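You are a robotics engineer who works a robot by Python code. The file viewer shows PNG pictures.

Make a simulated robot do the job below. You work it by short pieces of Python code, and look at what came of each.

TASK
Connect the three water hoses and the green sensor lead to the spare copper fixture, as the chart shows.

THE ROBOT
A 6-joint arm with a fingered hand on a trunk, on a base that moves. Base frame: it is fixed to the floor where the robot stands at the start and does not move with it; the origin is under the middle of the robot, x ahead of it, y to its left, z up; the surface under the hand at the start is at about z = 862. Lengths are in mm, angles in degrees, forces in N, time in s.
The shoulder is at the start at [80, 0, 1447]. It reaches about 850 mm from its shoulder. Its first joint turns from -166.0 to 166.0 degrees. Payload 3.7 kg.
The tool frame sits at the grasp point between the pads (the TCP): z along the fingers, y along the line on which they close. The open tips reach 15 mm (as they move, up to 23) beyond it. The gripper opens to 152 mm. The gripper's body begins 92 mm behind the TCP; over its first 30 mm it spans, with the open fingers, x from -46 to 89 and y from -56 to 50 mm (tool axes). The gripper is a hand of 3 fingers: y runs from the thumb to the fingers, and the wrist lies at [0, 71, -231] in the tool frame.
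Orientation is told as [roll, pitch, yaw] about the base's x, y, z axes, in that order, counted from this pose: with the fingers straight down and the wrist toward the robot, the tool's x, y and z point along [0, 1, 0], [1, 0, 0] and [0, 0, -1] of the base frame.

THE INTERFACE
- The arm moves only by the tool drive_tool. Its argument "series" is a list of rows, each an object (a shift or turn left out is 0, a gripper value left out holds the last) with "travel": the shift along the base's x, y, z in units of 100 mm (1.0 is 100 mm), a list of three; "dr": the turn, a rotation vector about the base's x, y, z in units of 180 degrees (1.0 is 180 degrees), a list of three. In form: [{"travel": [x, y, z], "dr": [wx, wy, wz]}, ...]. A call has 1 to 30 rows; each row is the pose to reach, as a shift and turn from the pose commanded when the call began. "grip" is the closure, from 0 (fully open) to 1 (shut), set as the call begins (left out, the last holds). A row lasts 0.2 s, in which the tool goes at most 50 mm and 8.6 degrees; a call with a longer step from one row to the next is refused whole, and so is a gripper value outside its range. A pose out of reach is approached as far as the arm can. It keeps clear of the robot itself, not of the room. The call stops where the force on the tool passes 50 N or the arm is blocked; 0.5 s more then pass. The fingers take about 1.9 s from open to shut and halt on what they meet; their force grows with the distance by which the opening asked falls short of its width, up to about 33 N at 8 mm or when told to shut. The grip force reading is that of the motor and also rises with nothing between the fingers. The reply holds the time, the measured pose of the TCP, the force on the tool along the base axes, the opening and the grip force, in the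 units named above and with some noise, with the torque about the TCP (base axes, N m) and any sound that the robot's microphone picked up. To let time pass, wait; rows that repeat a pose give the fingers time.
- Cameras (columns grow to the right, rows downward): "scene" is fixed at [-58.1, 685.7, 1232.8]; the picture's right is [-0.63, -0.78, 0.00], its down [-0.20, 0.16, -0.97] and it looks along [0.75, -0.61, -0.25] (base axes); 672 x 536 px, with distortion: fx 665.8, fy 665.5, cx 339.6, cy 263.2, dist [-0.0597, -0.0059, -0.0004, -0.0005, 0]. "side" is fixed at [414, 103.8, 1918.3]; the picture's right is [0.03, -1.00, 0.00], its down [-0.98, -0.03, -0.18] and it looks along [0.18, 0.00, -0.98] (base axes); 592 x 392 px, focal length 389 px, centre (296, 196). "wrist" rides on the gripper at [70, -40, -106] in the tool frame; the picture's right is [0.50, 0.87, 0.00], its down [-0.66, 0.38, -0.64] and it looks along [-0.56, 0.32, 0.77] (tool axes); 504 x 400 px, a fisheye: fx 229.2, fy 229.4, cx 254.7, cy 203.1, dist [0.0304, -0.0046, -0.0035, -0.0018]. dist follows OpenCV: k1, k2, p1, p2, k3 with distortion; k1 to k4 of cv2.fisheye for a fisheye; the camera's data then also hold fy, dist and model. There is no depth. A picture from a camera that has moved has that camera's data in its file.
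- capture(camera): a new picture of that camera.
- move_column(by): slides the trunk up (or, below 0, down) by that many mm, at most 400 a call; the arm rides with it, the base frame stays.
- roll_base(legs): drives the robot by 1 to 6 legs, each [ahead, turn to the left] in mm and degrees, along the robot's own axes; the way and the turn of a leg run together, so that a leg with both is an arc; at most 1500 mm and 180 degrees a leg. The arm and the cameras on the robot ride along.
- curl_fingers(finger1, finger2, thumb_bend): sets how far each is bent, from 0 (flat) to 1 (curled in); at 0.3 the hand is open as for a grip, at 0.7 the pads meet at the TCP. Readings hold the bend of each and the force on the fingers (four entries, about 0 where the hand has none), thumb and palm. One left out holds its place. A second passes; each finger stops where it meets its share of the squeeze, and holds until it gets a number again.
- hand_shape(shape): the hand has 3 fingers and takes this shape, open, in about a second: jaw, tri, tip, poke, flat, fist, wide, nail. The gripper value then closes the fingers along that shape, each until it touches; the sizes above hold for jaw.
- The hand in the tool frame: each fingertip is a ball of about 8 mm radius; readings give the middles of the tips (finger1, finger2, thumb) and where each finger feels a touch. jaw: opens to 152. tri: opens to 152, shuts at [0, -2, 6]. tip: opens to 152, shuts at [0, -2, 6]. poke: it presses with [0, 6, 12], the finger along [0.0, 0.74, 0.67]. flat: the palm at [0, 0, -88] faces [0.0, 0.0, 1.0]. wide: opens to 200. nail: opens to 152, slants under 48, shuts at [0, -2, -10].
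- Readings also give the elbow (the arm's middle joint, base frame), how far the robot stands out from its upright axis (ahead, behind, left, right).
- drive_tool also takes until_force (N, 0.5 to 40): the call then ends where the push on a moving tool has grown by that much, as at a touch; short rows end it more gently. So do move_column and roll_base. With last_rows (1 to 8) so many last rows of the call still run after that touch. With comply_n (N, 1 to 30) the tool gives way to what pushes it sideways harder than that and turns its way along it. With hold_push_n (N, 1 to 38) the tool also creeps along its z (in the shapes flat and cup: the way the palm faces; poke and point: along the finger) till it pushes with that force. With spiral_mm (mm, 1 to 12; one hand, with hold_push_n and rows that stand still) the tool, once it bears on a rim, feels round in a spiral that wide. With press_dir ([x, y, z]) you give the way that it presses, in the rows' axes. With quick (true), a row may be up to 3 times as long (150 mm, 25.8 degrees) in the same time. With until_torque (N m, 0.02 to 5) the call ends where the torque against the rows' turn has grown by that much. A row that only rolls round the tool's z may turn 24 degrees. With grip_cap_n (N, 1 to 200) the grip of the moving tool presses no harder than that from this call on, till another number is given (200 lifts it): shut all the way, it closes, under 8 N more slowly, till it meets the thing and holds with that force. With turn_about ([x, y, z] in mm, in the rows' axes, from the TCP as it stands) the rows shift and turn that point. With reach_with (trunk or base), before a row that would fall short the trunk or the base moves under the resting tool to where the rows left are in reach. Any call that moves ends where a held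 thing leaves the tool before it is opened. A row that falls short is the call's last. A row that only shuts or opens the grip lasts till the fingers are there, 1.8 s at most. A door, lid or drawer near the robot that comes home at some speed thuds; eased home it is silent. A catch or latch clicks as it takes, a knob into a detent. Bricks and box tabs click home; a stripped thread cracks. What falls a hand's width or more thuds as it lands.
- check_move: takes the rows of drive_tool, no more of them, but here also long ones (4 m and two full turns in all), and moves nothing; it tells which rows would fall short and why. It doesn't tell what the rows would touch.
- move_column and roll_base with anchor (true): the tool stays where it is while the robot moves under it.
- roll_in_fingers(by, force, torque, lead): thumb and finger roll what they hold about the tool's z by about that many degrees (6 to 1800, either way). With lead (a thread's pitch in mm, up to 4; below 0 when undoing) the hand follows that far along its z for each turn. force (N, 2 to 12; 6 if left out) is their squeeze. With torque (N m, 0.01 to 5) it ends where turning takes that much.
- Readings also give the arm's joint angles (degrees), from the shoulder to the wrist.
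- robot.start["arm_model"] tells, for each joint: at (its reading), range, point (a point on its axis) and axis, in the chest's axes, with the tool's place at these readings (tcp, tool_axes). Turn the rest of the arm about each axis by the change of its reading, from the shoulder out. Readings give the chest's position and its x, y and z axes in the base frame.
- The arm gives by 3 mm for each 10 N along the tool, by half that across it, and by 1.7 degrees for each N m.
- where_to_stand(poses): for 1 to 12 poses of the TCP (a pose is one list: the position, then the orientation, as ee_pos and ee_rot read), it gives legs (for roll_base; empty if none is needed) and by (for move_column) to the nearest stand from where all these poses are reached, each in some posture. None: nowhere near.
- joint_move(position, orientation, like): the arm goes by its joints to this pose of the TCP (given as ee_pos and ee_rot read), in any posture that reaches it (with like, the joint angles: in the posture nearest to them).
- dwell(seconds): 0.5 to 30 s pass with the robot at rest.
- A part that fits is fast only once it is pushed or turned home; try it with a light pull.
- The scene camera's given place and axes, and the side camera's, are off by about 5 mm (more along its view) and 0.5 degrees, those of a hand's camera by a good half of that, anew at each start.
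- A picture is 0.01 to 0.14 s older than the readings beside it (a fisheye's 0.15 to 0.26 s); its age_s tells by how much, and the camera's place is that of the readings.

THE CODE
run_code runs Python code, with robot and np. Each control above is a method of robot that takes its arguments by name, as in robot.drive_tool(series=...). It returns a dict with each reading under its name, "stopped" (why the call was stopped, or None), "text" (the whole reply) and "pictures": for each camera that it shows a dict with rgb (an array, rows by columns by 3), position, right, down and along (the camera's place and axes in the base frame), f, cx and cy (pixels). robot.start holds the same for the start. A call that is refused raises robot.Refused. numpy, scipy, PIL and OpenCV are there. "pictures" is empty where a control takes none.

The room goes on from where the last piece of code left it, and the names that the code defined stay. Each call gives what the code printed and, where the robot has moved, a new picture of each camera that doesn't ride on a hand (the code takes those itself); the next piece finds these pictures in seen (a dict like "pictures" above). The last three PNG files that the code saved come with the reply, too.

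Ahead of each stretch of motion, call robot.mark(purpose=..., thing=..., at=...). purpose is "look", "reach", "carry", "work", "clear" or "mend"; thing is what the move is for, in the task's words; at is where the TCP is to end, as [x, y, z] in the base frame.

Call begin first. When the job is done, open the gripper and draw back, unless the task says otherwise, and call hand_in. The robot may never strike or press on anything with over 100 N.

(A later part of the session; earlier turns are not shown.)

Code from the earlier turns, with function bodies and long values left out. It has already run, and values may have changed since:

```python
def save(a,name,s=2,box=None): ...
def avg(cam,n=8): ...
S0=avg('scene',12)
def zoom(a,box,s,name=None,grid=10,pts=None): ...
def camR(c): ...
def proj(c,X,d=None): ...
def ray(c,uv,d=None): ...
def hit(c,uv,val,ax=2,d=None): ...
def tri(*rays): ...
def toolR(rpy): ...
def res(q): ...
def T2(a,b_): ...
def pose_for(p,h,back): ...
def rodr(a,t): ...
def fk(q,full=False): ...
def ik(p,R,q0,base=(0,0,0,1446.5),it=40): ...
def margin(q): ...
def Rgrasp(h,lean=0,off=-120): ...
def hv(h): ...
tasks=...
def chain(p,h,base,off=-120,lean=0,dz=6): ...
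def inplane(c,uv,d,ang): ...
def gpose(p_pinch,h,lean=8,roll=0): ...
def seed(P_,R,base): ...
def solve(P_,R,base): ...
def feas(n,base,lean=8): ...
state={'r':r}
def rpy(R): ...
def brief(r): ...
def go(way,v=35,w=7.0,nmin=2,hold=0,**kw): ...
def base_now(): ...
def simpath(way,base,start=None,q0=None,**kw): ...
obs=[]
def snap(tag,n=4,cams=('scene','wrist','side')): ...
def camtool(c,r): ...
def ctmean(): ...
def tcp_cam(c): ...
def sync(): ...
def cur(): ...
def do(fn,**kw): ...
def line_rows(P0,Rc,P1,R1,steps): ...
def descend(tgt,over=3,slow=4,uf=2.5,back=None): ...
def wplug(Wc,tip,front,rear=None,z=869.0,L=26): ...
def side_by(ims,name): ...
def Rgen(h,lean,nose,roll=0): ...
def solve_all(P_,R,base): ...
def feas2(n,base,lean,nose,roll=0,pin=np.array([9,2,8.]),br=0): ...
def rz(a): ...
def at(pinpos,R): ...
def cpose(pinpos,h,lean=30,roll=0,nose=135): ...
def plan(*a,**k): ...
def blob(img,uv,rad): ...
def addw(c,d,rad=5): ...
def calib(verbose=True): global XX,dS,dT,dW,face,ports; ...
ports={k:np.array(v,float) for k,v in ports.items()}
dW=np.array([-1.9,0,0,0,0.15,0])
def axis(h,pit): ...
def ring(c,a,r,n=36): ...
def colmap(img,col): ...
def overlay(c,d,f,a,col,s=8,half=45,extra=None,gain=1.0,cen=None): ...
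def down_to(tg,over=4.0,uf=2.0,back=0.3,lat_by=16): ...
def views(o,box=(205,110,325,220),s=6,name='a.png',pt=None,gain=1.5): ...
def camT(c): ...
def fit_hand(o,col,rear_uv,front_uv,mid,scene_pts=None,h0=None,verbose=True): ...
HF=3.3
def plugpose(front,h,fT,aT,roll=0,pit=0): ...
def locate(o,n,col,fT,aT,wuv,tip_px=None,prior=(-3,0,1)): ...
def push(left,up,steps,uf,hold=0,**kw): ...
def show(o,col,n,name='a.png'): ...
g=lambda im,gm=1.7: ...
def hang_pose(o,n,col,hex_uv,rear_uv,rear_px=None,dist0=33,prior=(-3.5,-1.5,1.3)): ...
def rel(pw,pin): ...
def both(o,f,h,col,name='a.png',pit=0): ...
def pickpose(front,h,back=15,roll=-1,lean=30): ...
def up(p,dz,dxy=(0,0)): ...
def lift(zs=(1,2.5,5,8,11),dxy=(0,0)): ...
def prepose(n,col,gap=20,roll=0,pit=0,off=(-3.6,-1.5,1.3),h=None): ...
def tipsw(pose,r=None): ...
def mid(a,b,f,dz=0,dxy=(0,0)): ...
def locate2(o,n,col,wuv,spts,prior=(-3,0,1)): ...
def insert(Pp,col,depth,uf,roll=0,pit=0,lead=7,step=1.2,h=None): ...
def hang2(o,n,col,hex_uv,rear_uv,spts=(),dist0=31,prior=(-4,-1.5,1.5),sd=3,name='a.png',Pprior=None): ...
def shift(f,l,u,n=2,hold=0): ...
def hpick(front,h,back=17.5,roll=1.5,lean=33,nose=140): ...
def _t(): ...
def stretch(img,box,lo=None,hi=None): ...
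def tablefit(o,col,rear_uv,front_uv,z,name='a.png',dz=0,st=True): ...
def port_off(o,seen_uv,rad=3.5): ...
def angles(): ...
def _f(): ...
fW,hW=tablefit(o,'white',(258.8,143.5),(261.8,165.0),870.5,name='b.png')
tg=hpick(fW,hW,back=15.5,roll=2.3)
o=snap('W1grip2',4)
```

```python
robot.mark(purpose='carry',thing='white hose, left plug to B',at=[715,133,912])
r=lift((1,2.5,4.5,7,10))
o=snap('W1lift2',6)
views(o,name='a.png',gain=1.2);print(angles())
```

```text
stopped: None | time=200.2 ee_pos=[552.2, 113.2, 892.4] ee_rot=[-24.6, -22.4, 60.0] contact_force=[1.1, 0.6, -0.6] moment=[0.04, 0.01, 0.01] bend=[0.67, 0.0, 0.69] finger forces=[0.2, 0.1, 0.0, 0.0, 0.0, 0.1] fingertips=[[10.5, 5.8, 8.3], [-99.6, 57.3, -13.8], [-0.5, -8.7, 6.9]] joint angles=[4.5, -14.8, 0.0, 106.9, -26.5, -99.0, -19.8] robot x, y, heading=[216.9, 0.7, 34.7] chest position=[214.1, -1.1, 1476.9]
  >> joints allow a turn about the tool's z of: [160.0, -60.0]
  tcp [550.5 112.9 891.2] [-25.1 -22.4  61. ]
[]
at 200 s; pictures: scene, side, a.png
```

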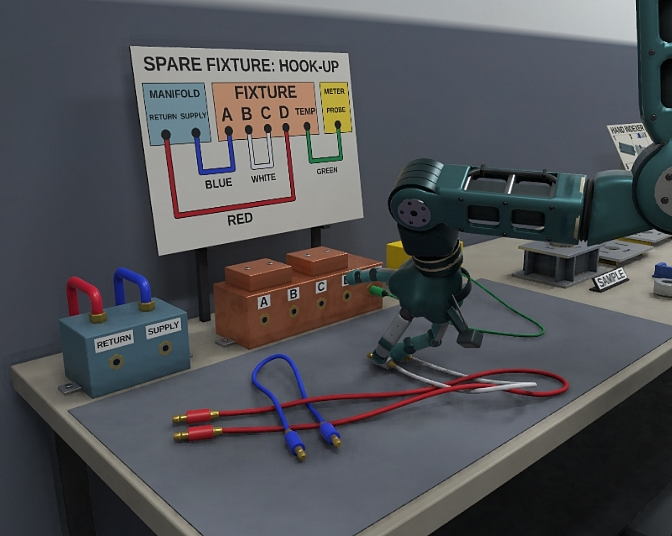

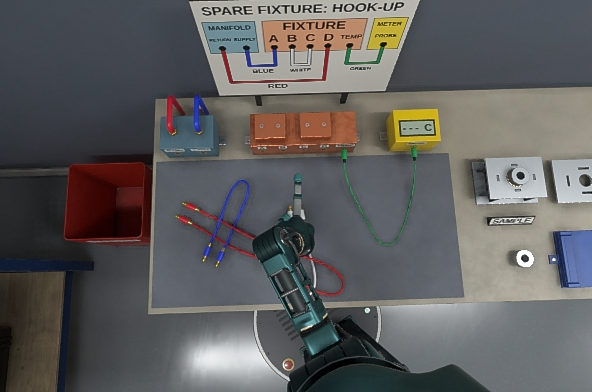

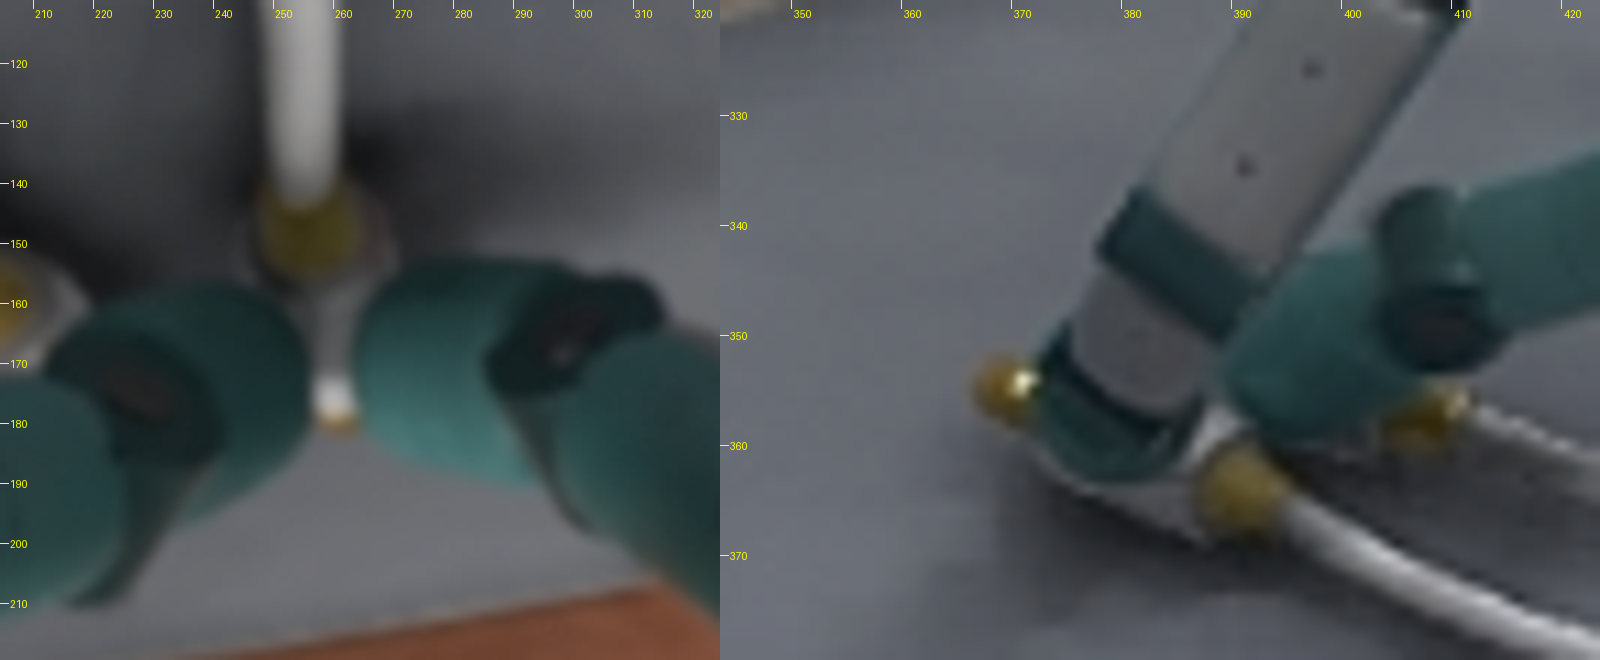

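```python
def N2(rho): return np.array([(rho-0.5)*np.cos(np.radians(150)),(rho-0.5)*np.sin(np.radians(150)),15.7])
def lpick(front,h,rho2=18.5,s=11.5,lean=16.5,roll=0,zn=1.8):
    R=Rgen(h,lean,150,roll); return (np.array(front,float)+s*hv(h)+[0,0,zn]-R@N2(rho2),R)
b=base_now()
for k in ['W1','W2','B1','B2','R1','R2']:
    p_,h_=tasks[k]; tg_=lpick(p_,h_); s_=solve_all(tg_[0],tg_[1],b); s2=solve_all(tg_[0]+[0,0,25],tg_[1],b)
    print(k,tg_[0].round(0),s_[0].round(0),margin(s_[0]).round(0),margin(s2[0]).round(0))
for k in ['A','B','C','D','SUP','RET']:
    R=Rgen(HF,34,150,0); s_=solve_all(ports[k]-hv(HF)*17-R@np.array([6.5,-3.7,6]),R,b); print(k,s_[0].round(0) if s_ else None,margin(s_[0]).round(0) if s_ else None)
side_by([zoom(g(S0['rgb'] if isinstance(S0,dict) else S0,1.2),(168,403,228,448),14),zoom(g(S0['rgb'] if isinstance(S0,dict) else S0,1.2),(280,420,345,465),12)],'a.png')
```

```text
W1 [557. 125. 881.] [   4.   -5.   97.  -31. -109.  -41.] [160.  61.  50. 133.   6. 131.] [160.  61.  44. 132.   2. 128.]
W2 [564.  86. 880.] [  13.   -6.   99.  -33. -104.  -48.] [151.  60.  48. 131.  11. 124.] [151.  60.  42. 130.   6. 121.]
B1 [455. 334. 880.] [ -16.   -1.   94.    8.  -59. -169.] [148.  65.  53. 156.  56.   3.] [148.  64.  47. 156.  50.   4.]
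B2 [442. 297. 886.] [ -13.   -8.  102.    9.  -61. -171.] [151.  58.  45. 155.  54.   1.] [151.  58.  40. 155.  49.   2.]
R1 [576. 387. 882.] [-22.  20.  66. -34. -86. -63.] [142.  86.  64. 130.  29. 109.] [142.  85.  71. 130.  25. 106.]
R2 [540. 403. 881.] [-27.  19.  67. -34. -89. -59.] [137.  85.  65. 130.  26. 113.] [137.  84.  72. 130.  21. 110.]
A [  3.  16.  73. -35. -96. -23.] [161.  82.  71. 129.  19. 149.]
B [ 10.  12.  79. -35. -93. -30.] [154.  78.  68. 129.  22. 142.]
C [ 19.   9.  83. -35. -89. -38.] [145.  75.  64. 129.  26. 134.]
D [ 28.   8.  85. -35. -85. -45.] [136.  74.  62. 129.  30. 127.]
SUP None None
RET None None
at 200 s; pictures: a.png
```

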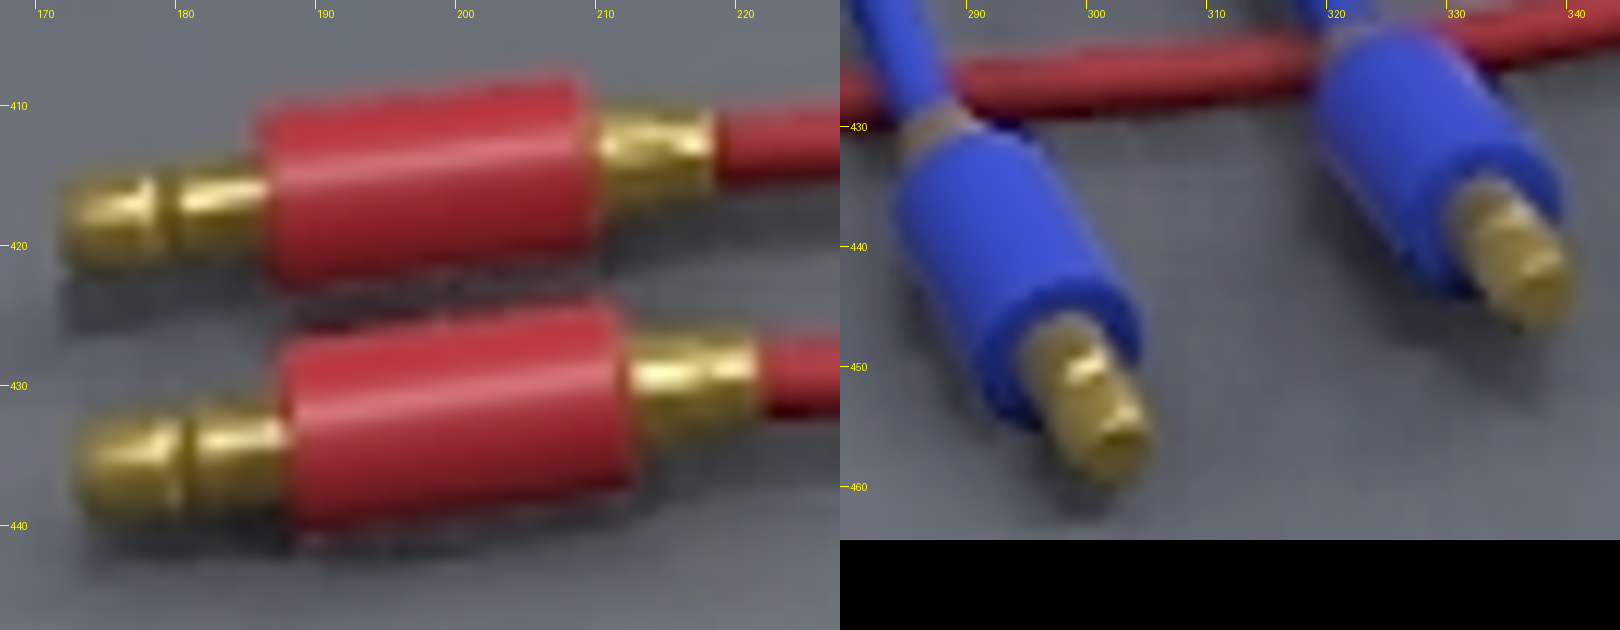

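```python
robot.mark(purpose='mend',thing='white hose, left plug',at=[557,115,881])
r=do('curl_fingers',finger1=0.638,finger2=0.648,thumb_bend=0.638)
o=snap('W1re2',6)
views(o,box=(215,120,315,210),s=8,name='a.png',gain=1.2)
```

```text
stopped: None | time=201.7 ee_pos=[552.3, 113.1, 892.3] ee_rot=[-24.6, -22.4, 60.0] contact_force=[0.2, 0.4, -0.1] mean force=[-0.15, 0.17, -0.22] moment=[-0.01, -0.04, 0.0] bend=[0.63, 0.53, 0.62] finger forces=[0.0, 0.1, 0.1, 0.1, 0.2, 0.0] fingertips=[[18.6, 11.1, 5.4], [-32.7, 19.3, 10.7], [-0.5, -22.3, 5.7]] joint angles=[4.6, -14.8, 0.0, 106.8, -26.5, -98.9, -19.7] robot x, y, heading=[216.9, 0.7, 34.7] chest position=[214.0, -1.1, 1476.9]
  tcp [550.6 112.9 891. ] [-25.1 -22.4  61. ]
at 202 s; pictures: scene, side, a.png
```

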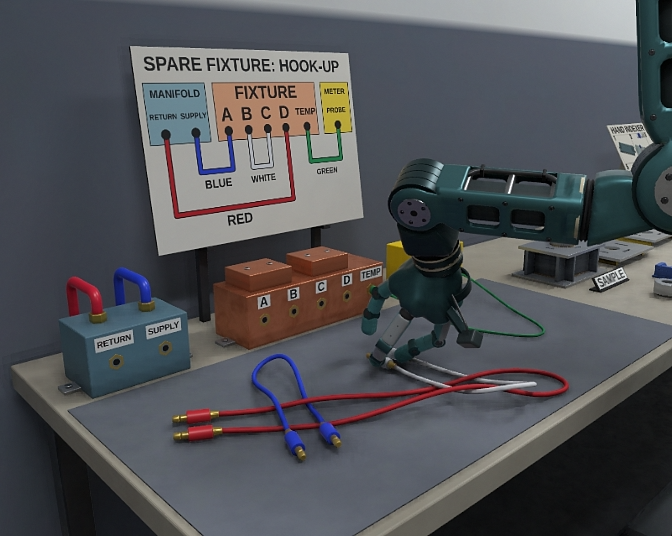

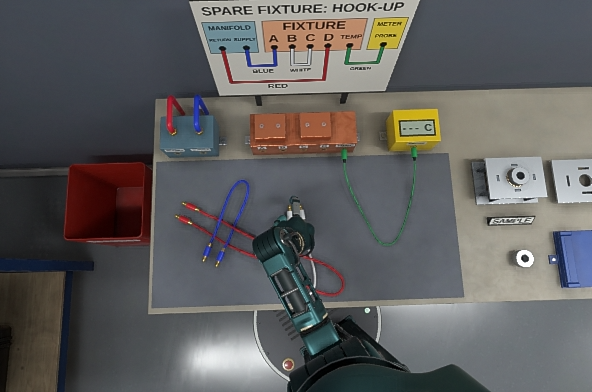

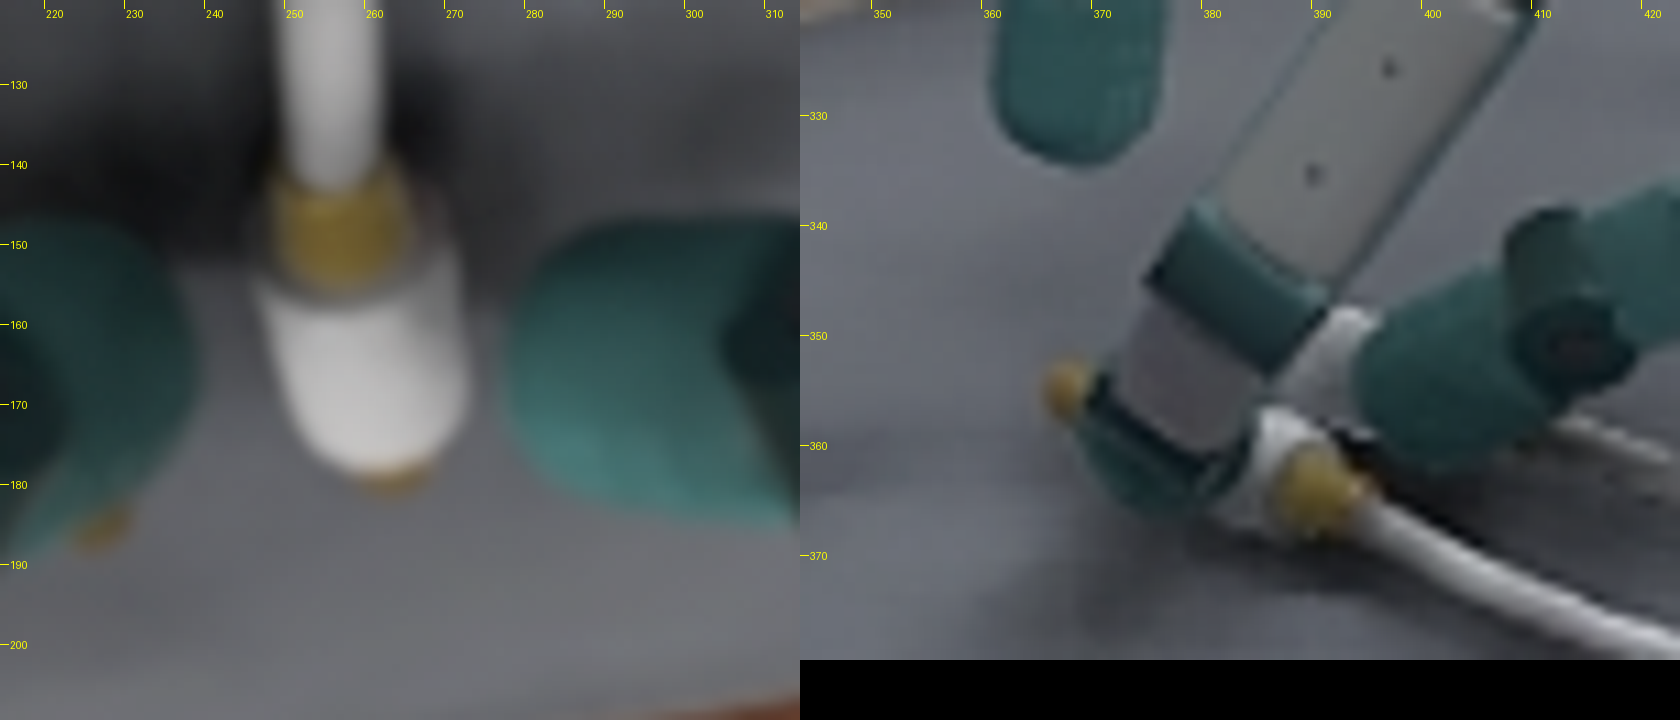

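```python
fW,hW=tablefit(o,'white',(258.0,148.2),(261.5,169.4),869.5,name='b.png')
print('W2 nipple tip',hit(o['wrist'],(226.5,184.5),869.5,d=dW),'W1 tip',fW+16*hv(hW))
tg=lpick(fW,hW); tg=(tg[0]+hv(hW+90)*0.8,tg[1])
hov=up(tg,10)
print(hov[0]-cur()[0],simpath([hov],base_now(),w=5))
r=go([hov],v=10,w=5)
o=snap('W1hov3',6)
views(o,box=(205,110,315,230),s=7,name='a.png',gain=1.2)
```

```text
front [567.9 116.5 869.5] heading 2.8 length 28.3
W2 nipple tip [585.8  89.4 869.5] W1 tip [583.9 117.3 869.5]
[7.  3.9 0.2] ([13, 10, 6, 3, 1], array([   5.8,   -3.7,   98.8,  -30.2, -113.3,  -36.8]))
stopped: None | time=203.0 ee_pos=[559.2, 116.6, 891.2] ee_rot=[-14.1, -8.0, 62.8] contact_force=[0.5, -0.2, -0.1] moment=[0.01, -0.01, 0.02] bend=[0.63, 0.64, 0.62] finger forces=[0.1, 0.1, 0.0, 0.1, 0.1, 0.1] fingertips=[[18.6, 11.1, 5.4], [-17.9, 9.8, 7.4], [-0.5, -22.3, 5.7]] joint angles=[6.2, -3.0, 0.0, 98.2, -29.9, -114.0, -36.4] robot x, y, heading=[216.8, 0.7, 34.7] chest position=[213.5, -0.5, 1477.2]
  >> joints allow a turn about the tool's z of: [0.0, -110.0]
  tcp [558.6 117.5 891.2] [-14.2  -8.2  63.7]
at 203 s; pictures: scene, side, b.png, a.png
```

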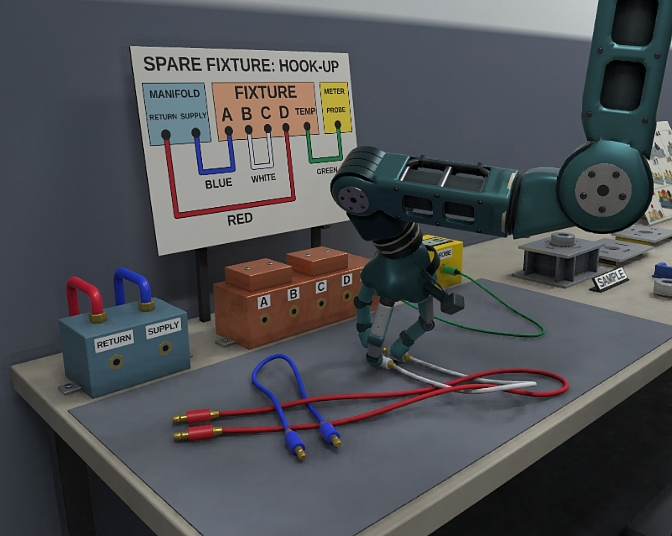

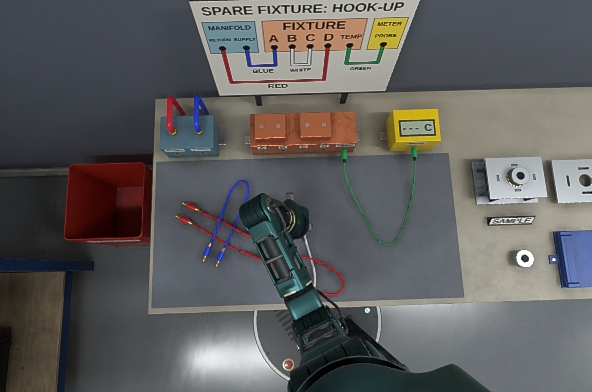

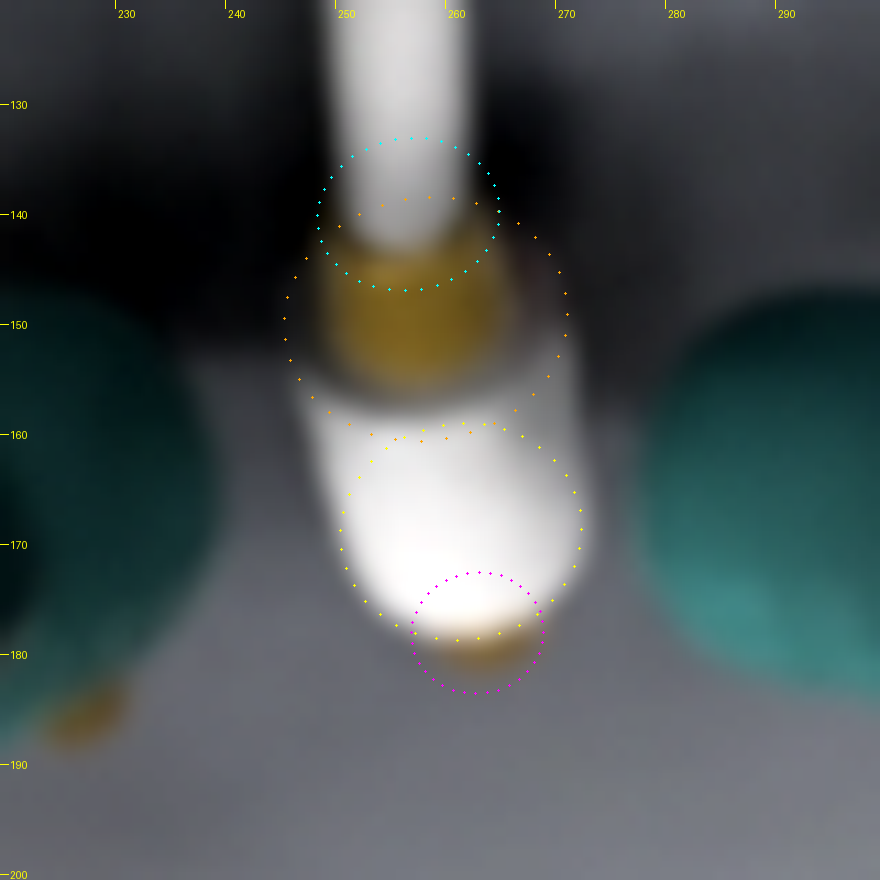

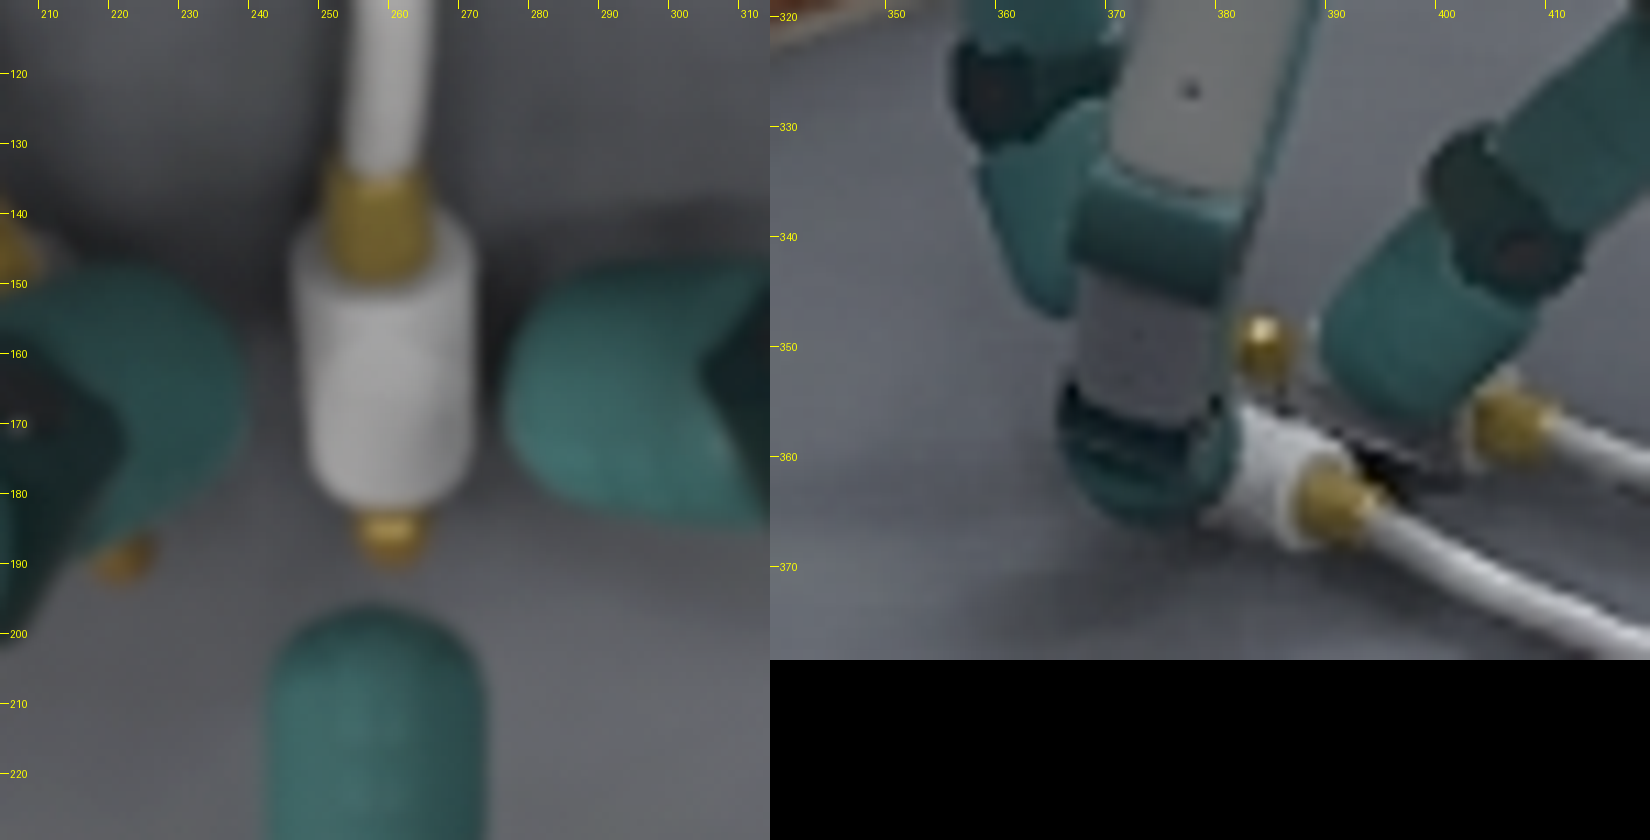

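```python
fW2,hW2=tablefit(o,'white',(259.4,143.3),(260.3,173.2),869.5,name='b.png')
P_,R_=cur()
def plugrel(X,f,h): e=np.array(X)-f; return np.round([e@hv(h),e@hv(h+90),e[2]],1)
for nm,t in zip(['f1','f2','th'],state['r']['fingertips']): print(nm,plugrel(P_+R_@np.array(t),fW2,hW2))
print('nail2',plugrel(P_+R_@N2(20),fW2,hW2))
c=o['wrist']
uv=proj(c,np.array([P_+R_@N2(20),P_+R_@np.array(state['r']['fingertips'][1])]),dW);print(uv)
print('tri rear',tri(ray(obs[-2]['wrist'],(258.0,148.2),dW),ray(c,(259.4,143.3),dW)),'front',tri(ray(obs[-2]['wrist'],(261.5,169.4),dW),ray(c,(260.3,173.2),dW)))
```

```text
front [568.8 118.5 869.5] heading 3.8 length 26.6
f1 [-18.5  18.8  13.6]
f2 [11.4 -1.2 20.3]
th [-19.3 -19.6  13.2]
nail2 [12.9 -0.7 12.1]
[[259.8 198.8]
 [259.2 207.7]]
tri rear (array([544.7, 116.1, 867.1]), [0.7, 0.7]) front (array([569.1, 117.5, 869.5]), [1.0, 1.0])
at 203 s; pictures: b.png
```

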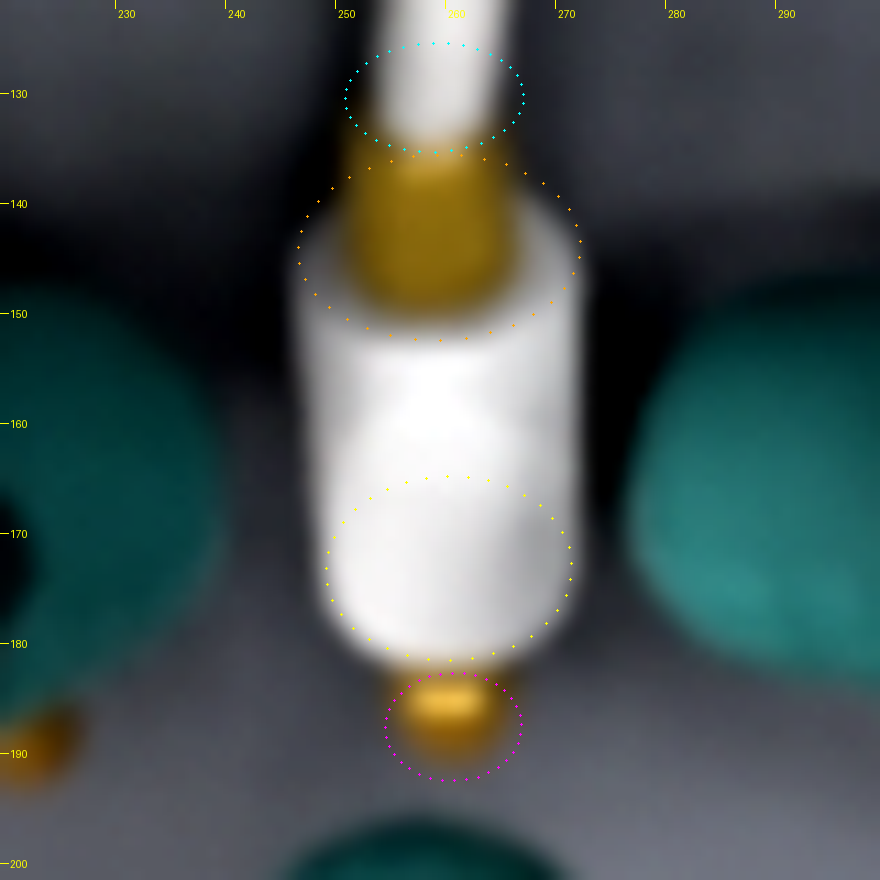

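```python
Pc,Rc_=cur()
tg=(Pc+hv(hW2)*-2.5+hv(hW2+90)*1.8+[0,0,-10.0],Rc_)
robot.mark(purpose='reach',thing='white hose, left plug',at=tg[0].tolist())
r=down_to(tg,back=0.3,over=2.5,lat_by=7,uf=1.8)
o=snap('W1down3',6)
views(o,box=(205,110,315,230),s=7,name='a.png',gain=1.2);print(angles())
```

```text
stopped: None | time=205.4 ee_pos=[556.4, 117.7, 883.4] ee_rot=[-14.1, -8.0, 62.7] contact_force=[-0.6, -0.6, -0.2] moment=[-0.01, 0.02, -0.01] bend=[0.63, 0.64, 0.62] finger forces=[0.0, 0.0, 0.0, 0.1, 0.0, 0.0] fingertips=[[18.6, 11.1, 5.4], [-17.9, 9.8, 7.4], [-0.5, -22.3, 5.7]] joint angles=[5.7, -3.2, 0.0, 96.8, -29.4, -112.8, -35.0] robot x, y, heading=[216.8, 0.7, 34.7] chest position=[213.2, -0.6, 1477.2]
  >> joints allow a turn about the tool's z of: [10.0, -110.0]
  >> a touch in row 7; it went on from row 10
  tcp [555.3 117.3 885.4] [-14.4  -8.2  63.7]
[]
at 205 s; pictures: scene, side, a.png
```

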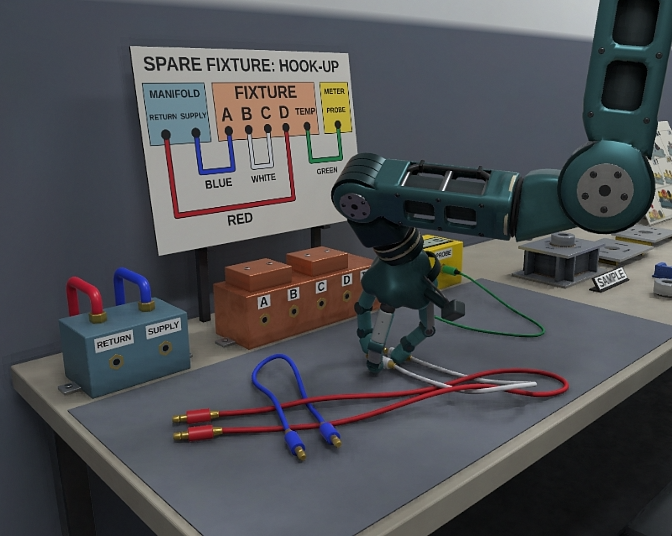

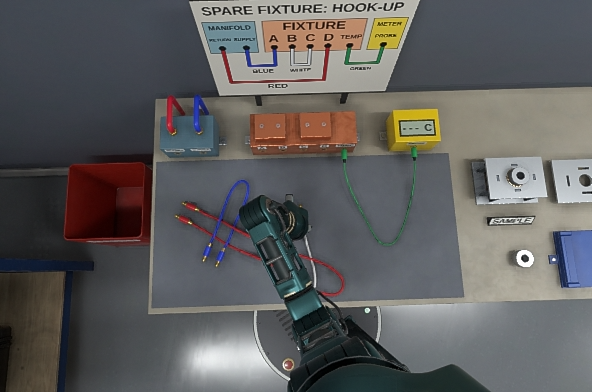

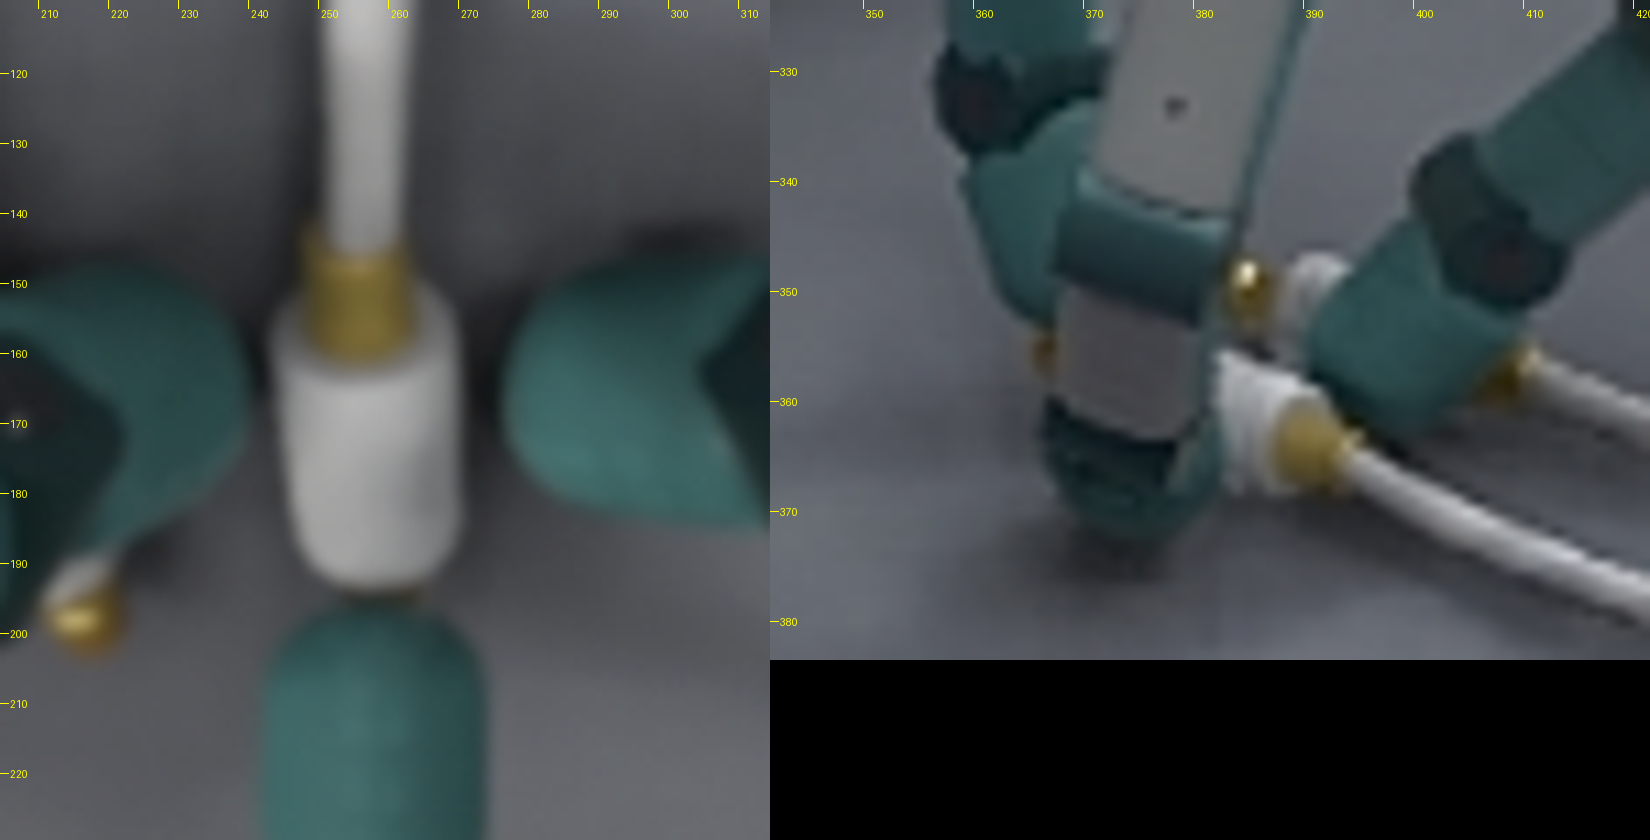

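```python
r=do('drive_tool',series=[{'travel':[0,0,-z/100]} for z in np.arange(0.7,6.4,0.7)],until_force=2.2)
o=snap('W1down4',6)
views(o,box=(205,110,315,230),s=7,name='a.png',gain=1.2);print(angles())
```

```text
stopped: stopped in row 5: the force on the tool changed by as much as was asked; the commanded pose now lies on the row's line, as far along as the tool got | time=206.9 ee_pos=[558.1, 120.4, 883.8] ee_rot=[-14.2, -8.1, 62.7] contact_force=[0.3, 0.6, 1.9] moment=[-0.04, -0.1, -0.04] bend=[0.63, 0.65, 0.62] finger forces=[0.0, 2.5, 0.1, 0.0, 0.0, 0.0] fingertips=[[18.6, 11.1, 5.4], [-16.3, 9.0, 5.7], [-0.5, -22.3, 5.7]] joint angles=[5.5, -3.3, 0.0, 96.6, -29.4, -112.6, -34.7] robot x, y, heading=[216.9, 0.7, 34.7] chest position=[213.1, -0.7, 1477.2]
  >> touch: [-, [-14.8, 7.4, 16.1], -]
  >> joints allow a turn about the tool's z of: [10.0, -110.0]
  >> stopped in row 5: the force on the tool changed by as much as was asked; the commanded pose now lies on the row's line, as far along as the tool got
  tcp [555.5 117.9 883.3] [-14.5  -8.3  63.6]
[]
at 207 s; pictures: scene, side, a.png
```

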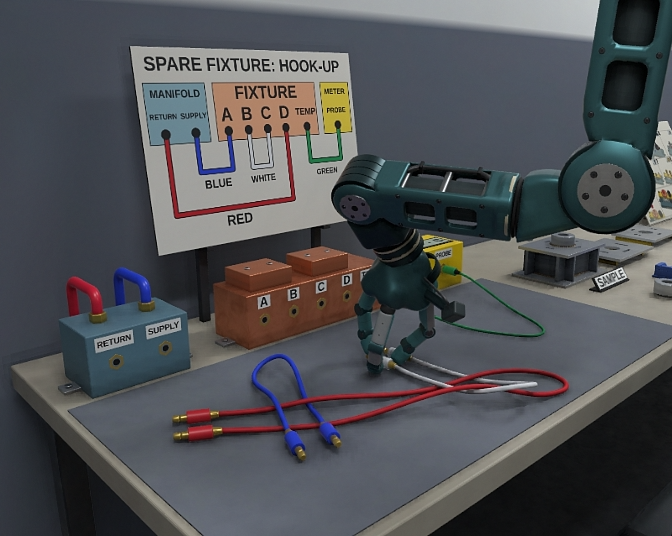

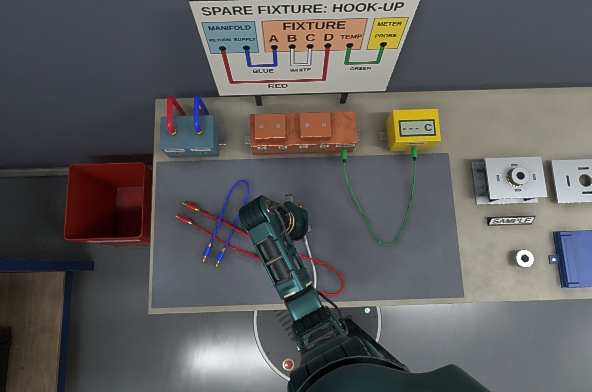

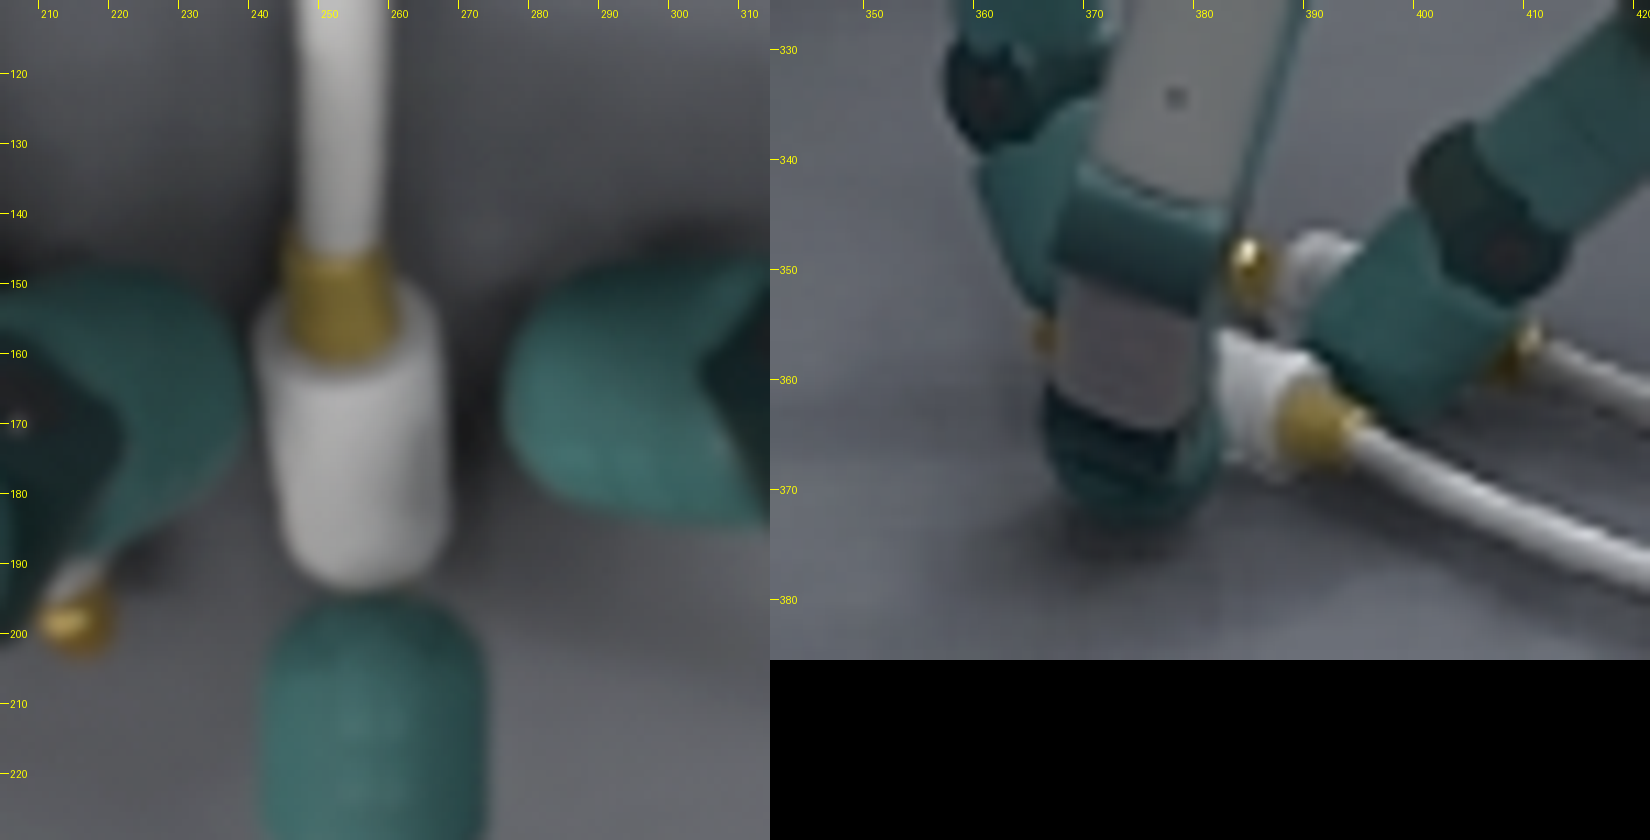

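```python
r=do('drive_tool',series=[{'travel':[0,0,-z/100]} for z in (0.8,1.6,2.3,2.3)])
o=snap('W1down5',8)
side_by([zoom(g(x_['scene']['rgb'],1.3),(362,345,412,380),10) for x_ in obs[-3:]],'a.png')
side_by([zoom(g(x_['wrist']['rgb'],1.2),(225,125,290,215),8) for x_ in obs[-3:]],'b.png')
```

```text
stopped: None | time=208.5 ee_pos=[555.1, 117.5, 881.7] ee_rot=[-14.2, -8.0, 62.7] contact_force=[0.7, -0.3, 0.7] moment=[-0.02, -0.05, 0.0] bend=[0.63, 0.66, 0.62] finger forces=[0.0, 1.0, 0.0, 0.0, 0.3, 0.0] fingertips=[[18.6, 11.1, 5.4], [-16.9, 9.5, 4.2], [-0.5, -22.3, 5.7]] joint angles=[5.5, -3.4, 0.0, 96.3, -29.3, -112.3, -34.4] robot x, y, heading=[216.9, 0.7, 34.7] chest position=[213.2, -0.6, 1477.1]
  >> touch: [-, [-14.2, 6.4, 12.3], -]
  >> joints allow a turn about the tool's z of: [10.0, -110.0]
  tcp [554.5 117.7 882.2] [-14.5  -8.3  63.6]
at 209 s; pictures: scene, side, a.png, b.png
```

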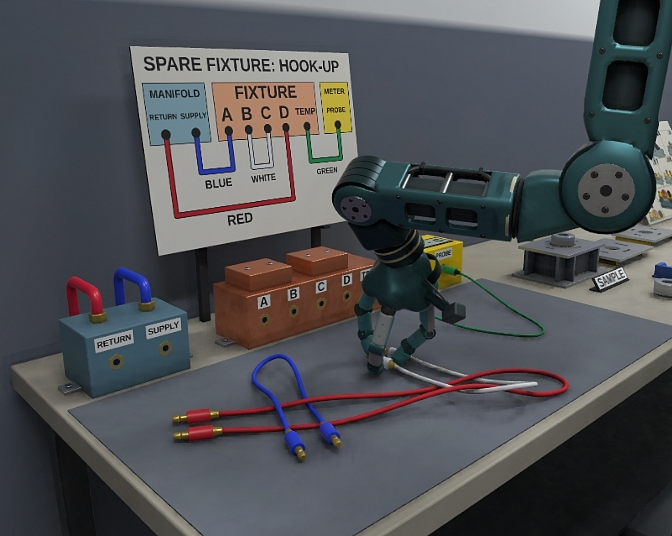

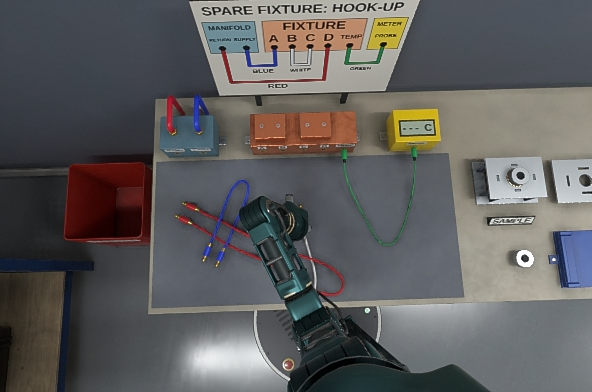

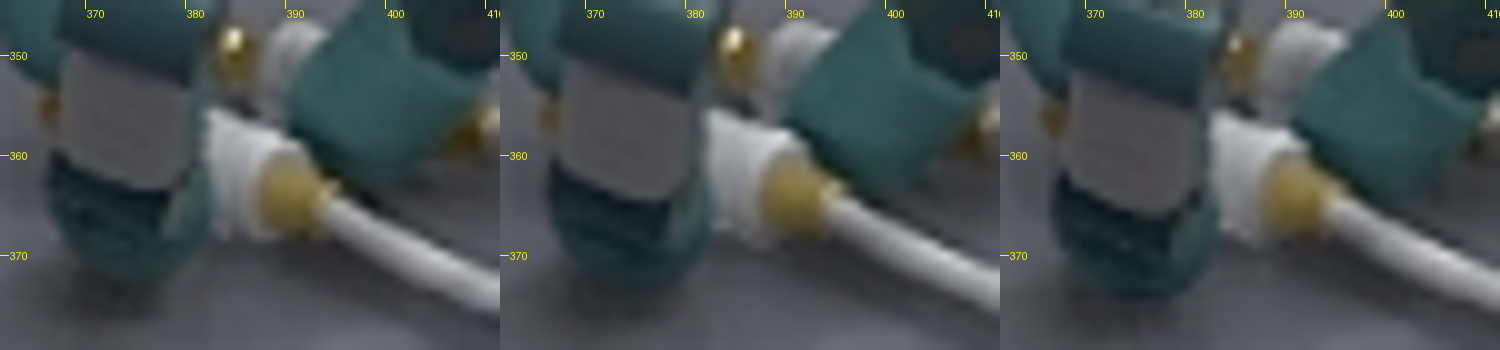

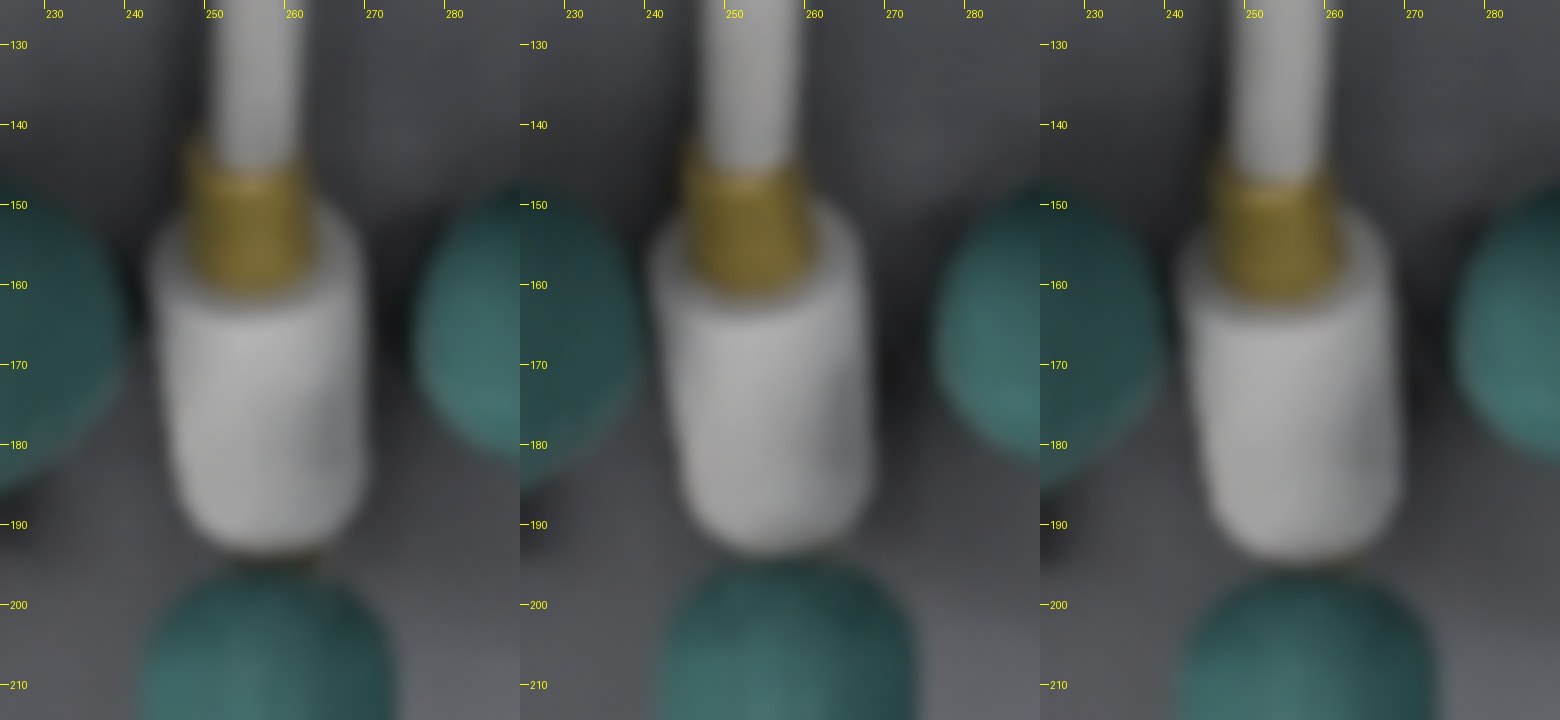

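```python
r=do('drive_tool',series=[{'travel':[0.012*k,0,-z/100]} for k,z in ((0.5,0.8),(1,1.5))])
r=do('curl_fingers',finger1=0.675,thumb_bend=0.675)
o=snap('W1grip3',8)
side_by([zoom(g(x_['scene']['rgb'],1.3),(352,325,412,380),9) for x_ in obs[-2:]]+[zoom(g(o['wrist']['rgb'],1.2),(225,125,290,215),6)],'a.png');print(angles())
```

```text
stopped: None | time=209.4 ee_pos=[559.0, 117.5, 881.0] ee_rot=[-14.4, -8.1, 62.6] contact_force=[0.7, -0.3, 4.6] moment=[-0.03, -0.01, 0.02] bend=[0.63, 0.63, 0.62] finger forces=[0.7, 2.9, 0.0, 0.0, 2.2, 0.0] fingertips=[[18.6, 11.1, 5.4], [-18.1, 10.8, 6.6], [-0.5, -22.3, 5.7]] joint angles=[5.6, -3.1, 0.0, 95.9, -29.3, -112.0, -34.3] robot x, y, heading=[216.9, 0.7, 34.7] chest position=[214.7, -0.9, 1475.7]
  >> touch: [[19.8, 6.5, 15.6], [-17.1, 9.5, 15.9], [4.3, -22.7, 14.6]]
  >> joints allow a turn about the tool's z of: [10.0, -120.0]
  tcp [556.8 118.4 881.2] [-14.6  -8.3  63.6]
stopped: None | time=210.8 ee_pos=[556.8, 118.4, 881.6] ee_rot=[-14.1, -8.2, 62.8] contact_force=[-1.3, 1.5, 5.2] mean force=[-1.32, -1.08, 8.1] moment=[0.04, -0.01, 0.0] bend=[0.66, 0.63, 0.61] finger forces=[5.6, 2.2, 0.1, 0.0, 1.0, 0.0] fingertips=[[11.0, 7.1, 6.2], [-18.2, 11.4, 5.7], [-0.2, -19.6, 3.5]] joint angles=[5.7, -3.1, 0.0, 96.0, -29.2, -112.1, -34.6] robot x, y, heading=[216.9, 0.7, 34.7] chest position=[213.5, -0.6, 1477.3]
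  >> touch: [[10.8, 1.9, 13.0], [-15.8, 12.0, 14.8], [5.3, -15.1, 4.0]]
  tcp [556.  118.6 880.8] [-14.4  -8.4  63.6]
[(58, 8.6), (9, 7.1)]
at 211 s; pictures: scene, side, a.png
```

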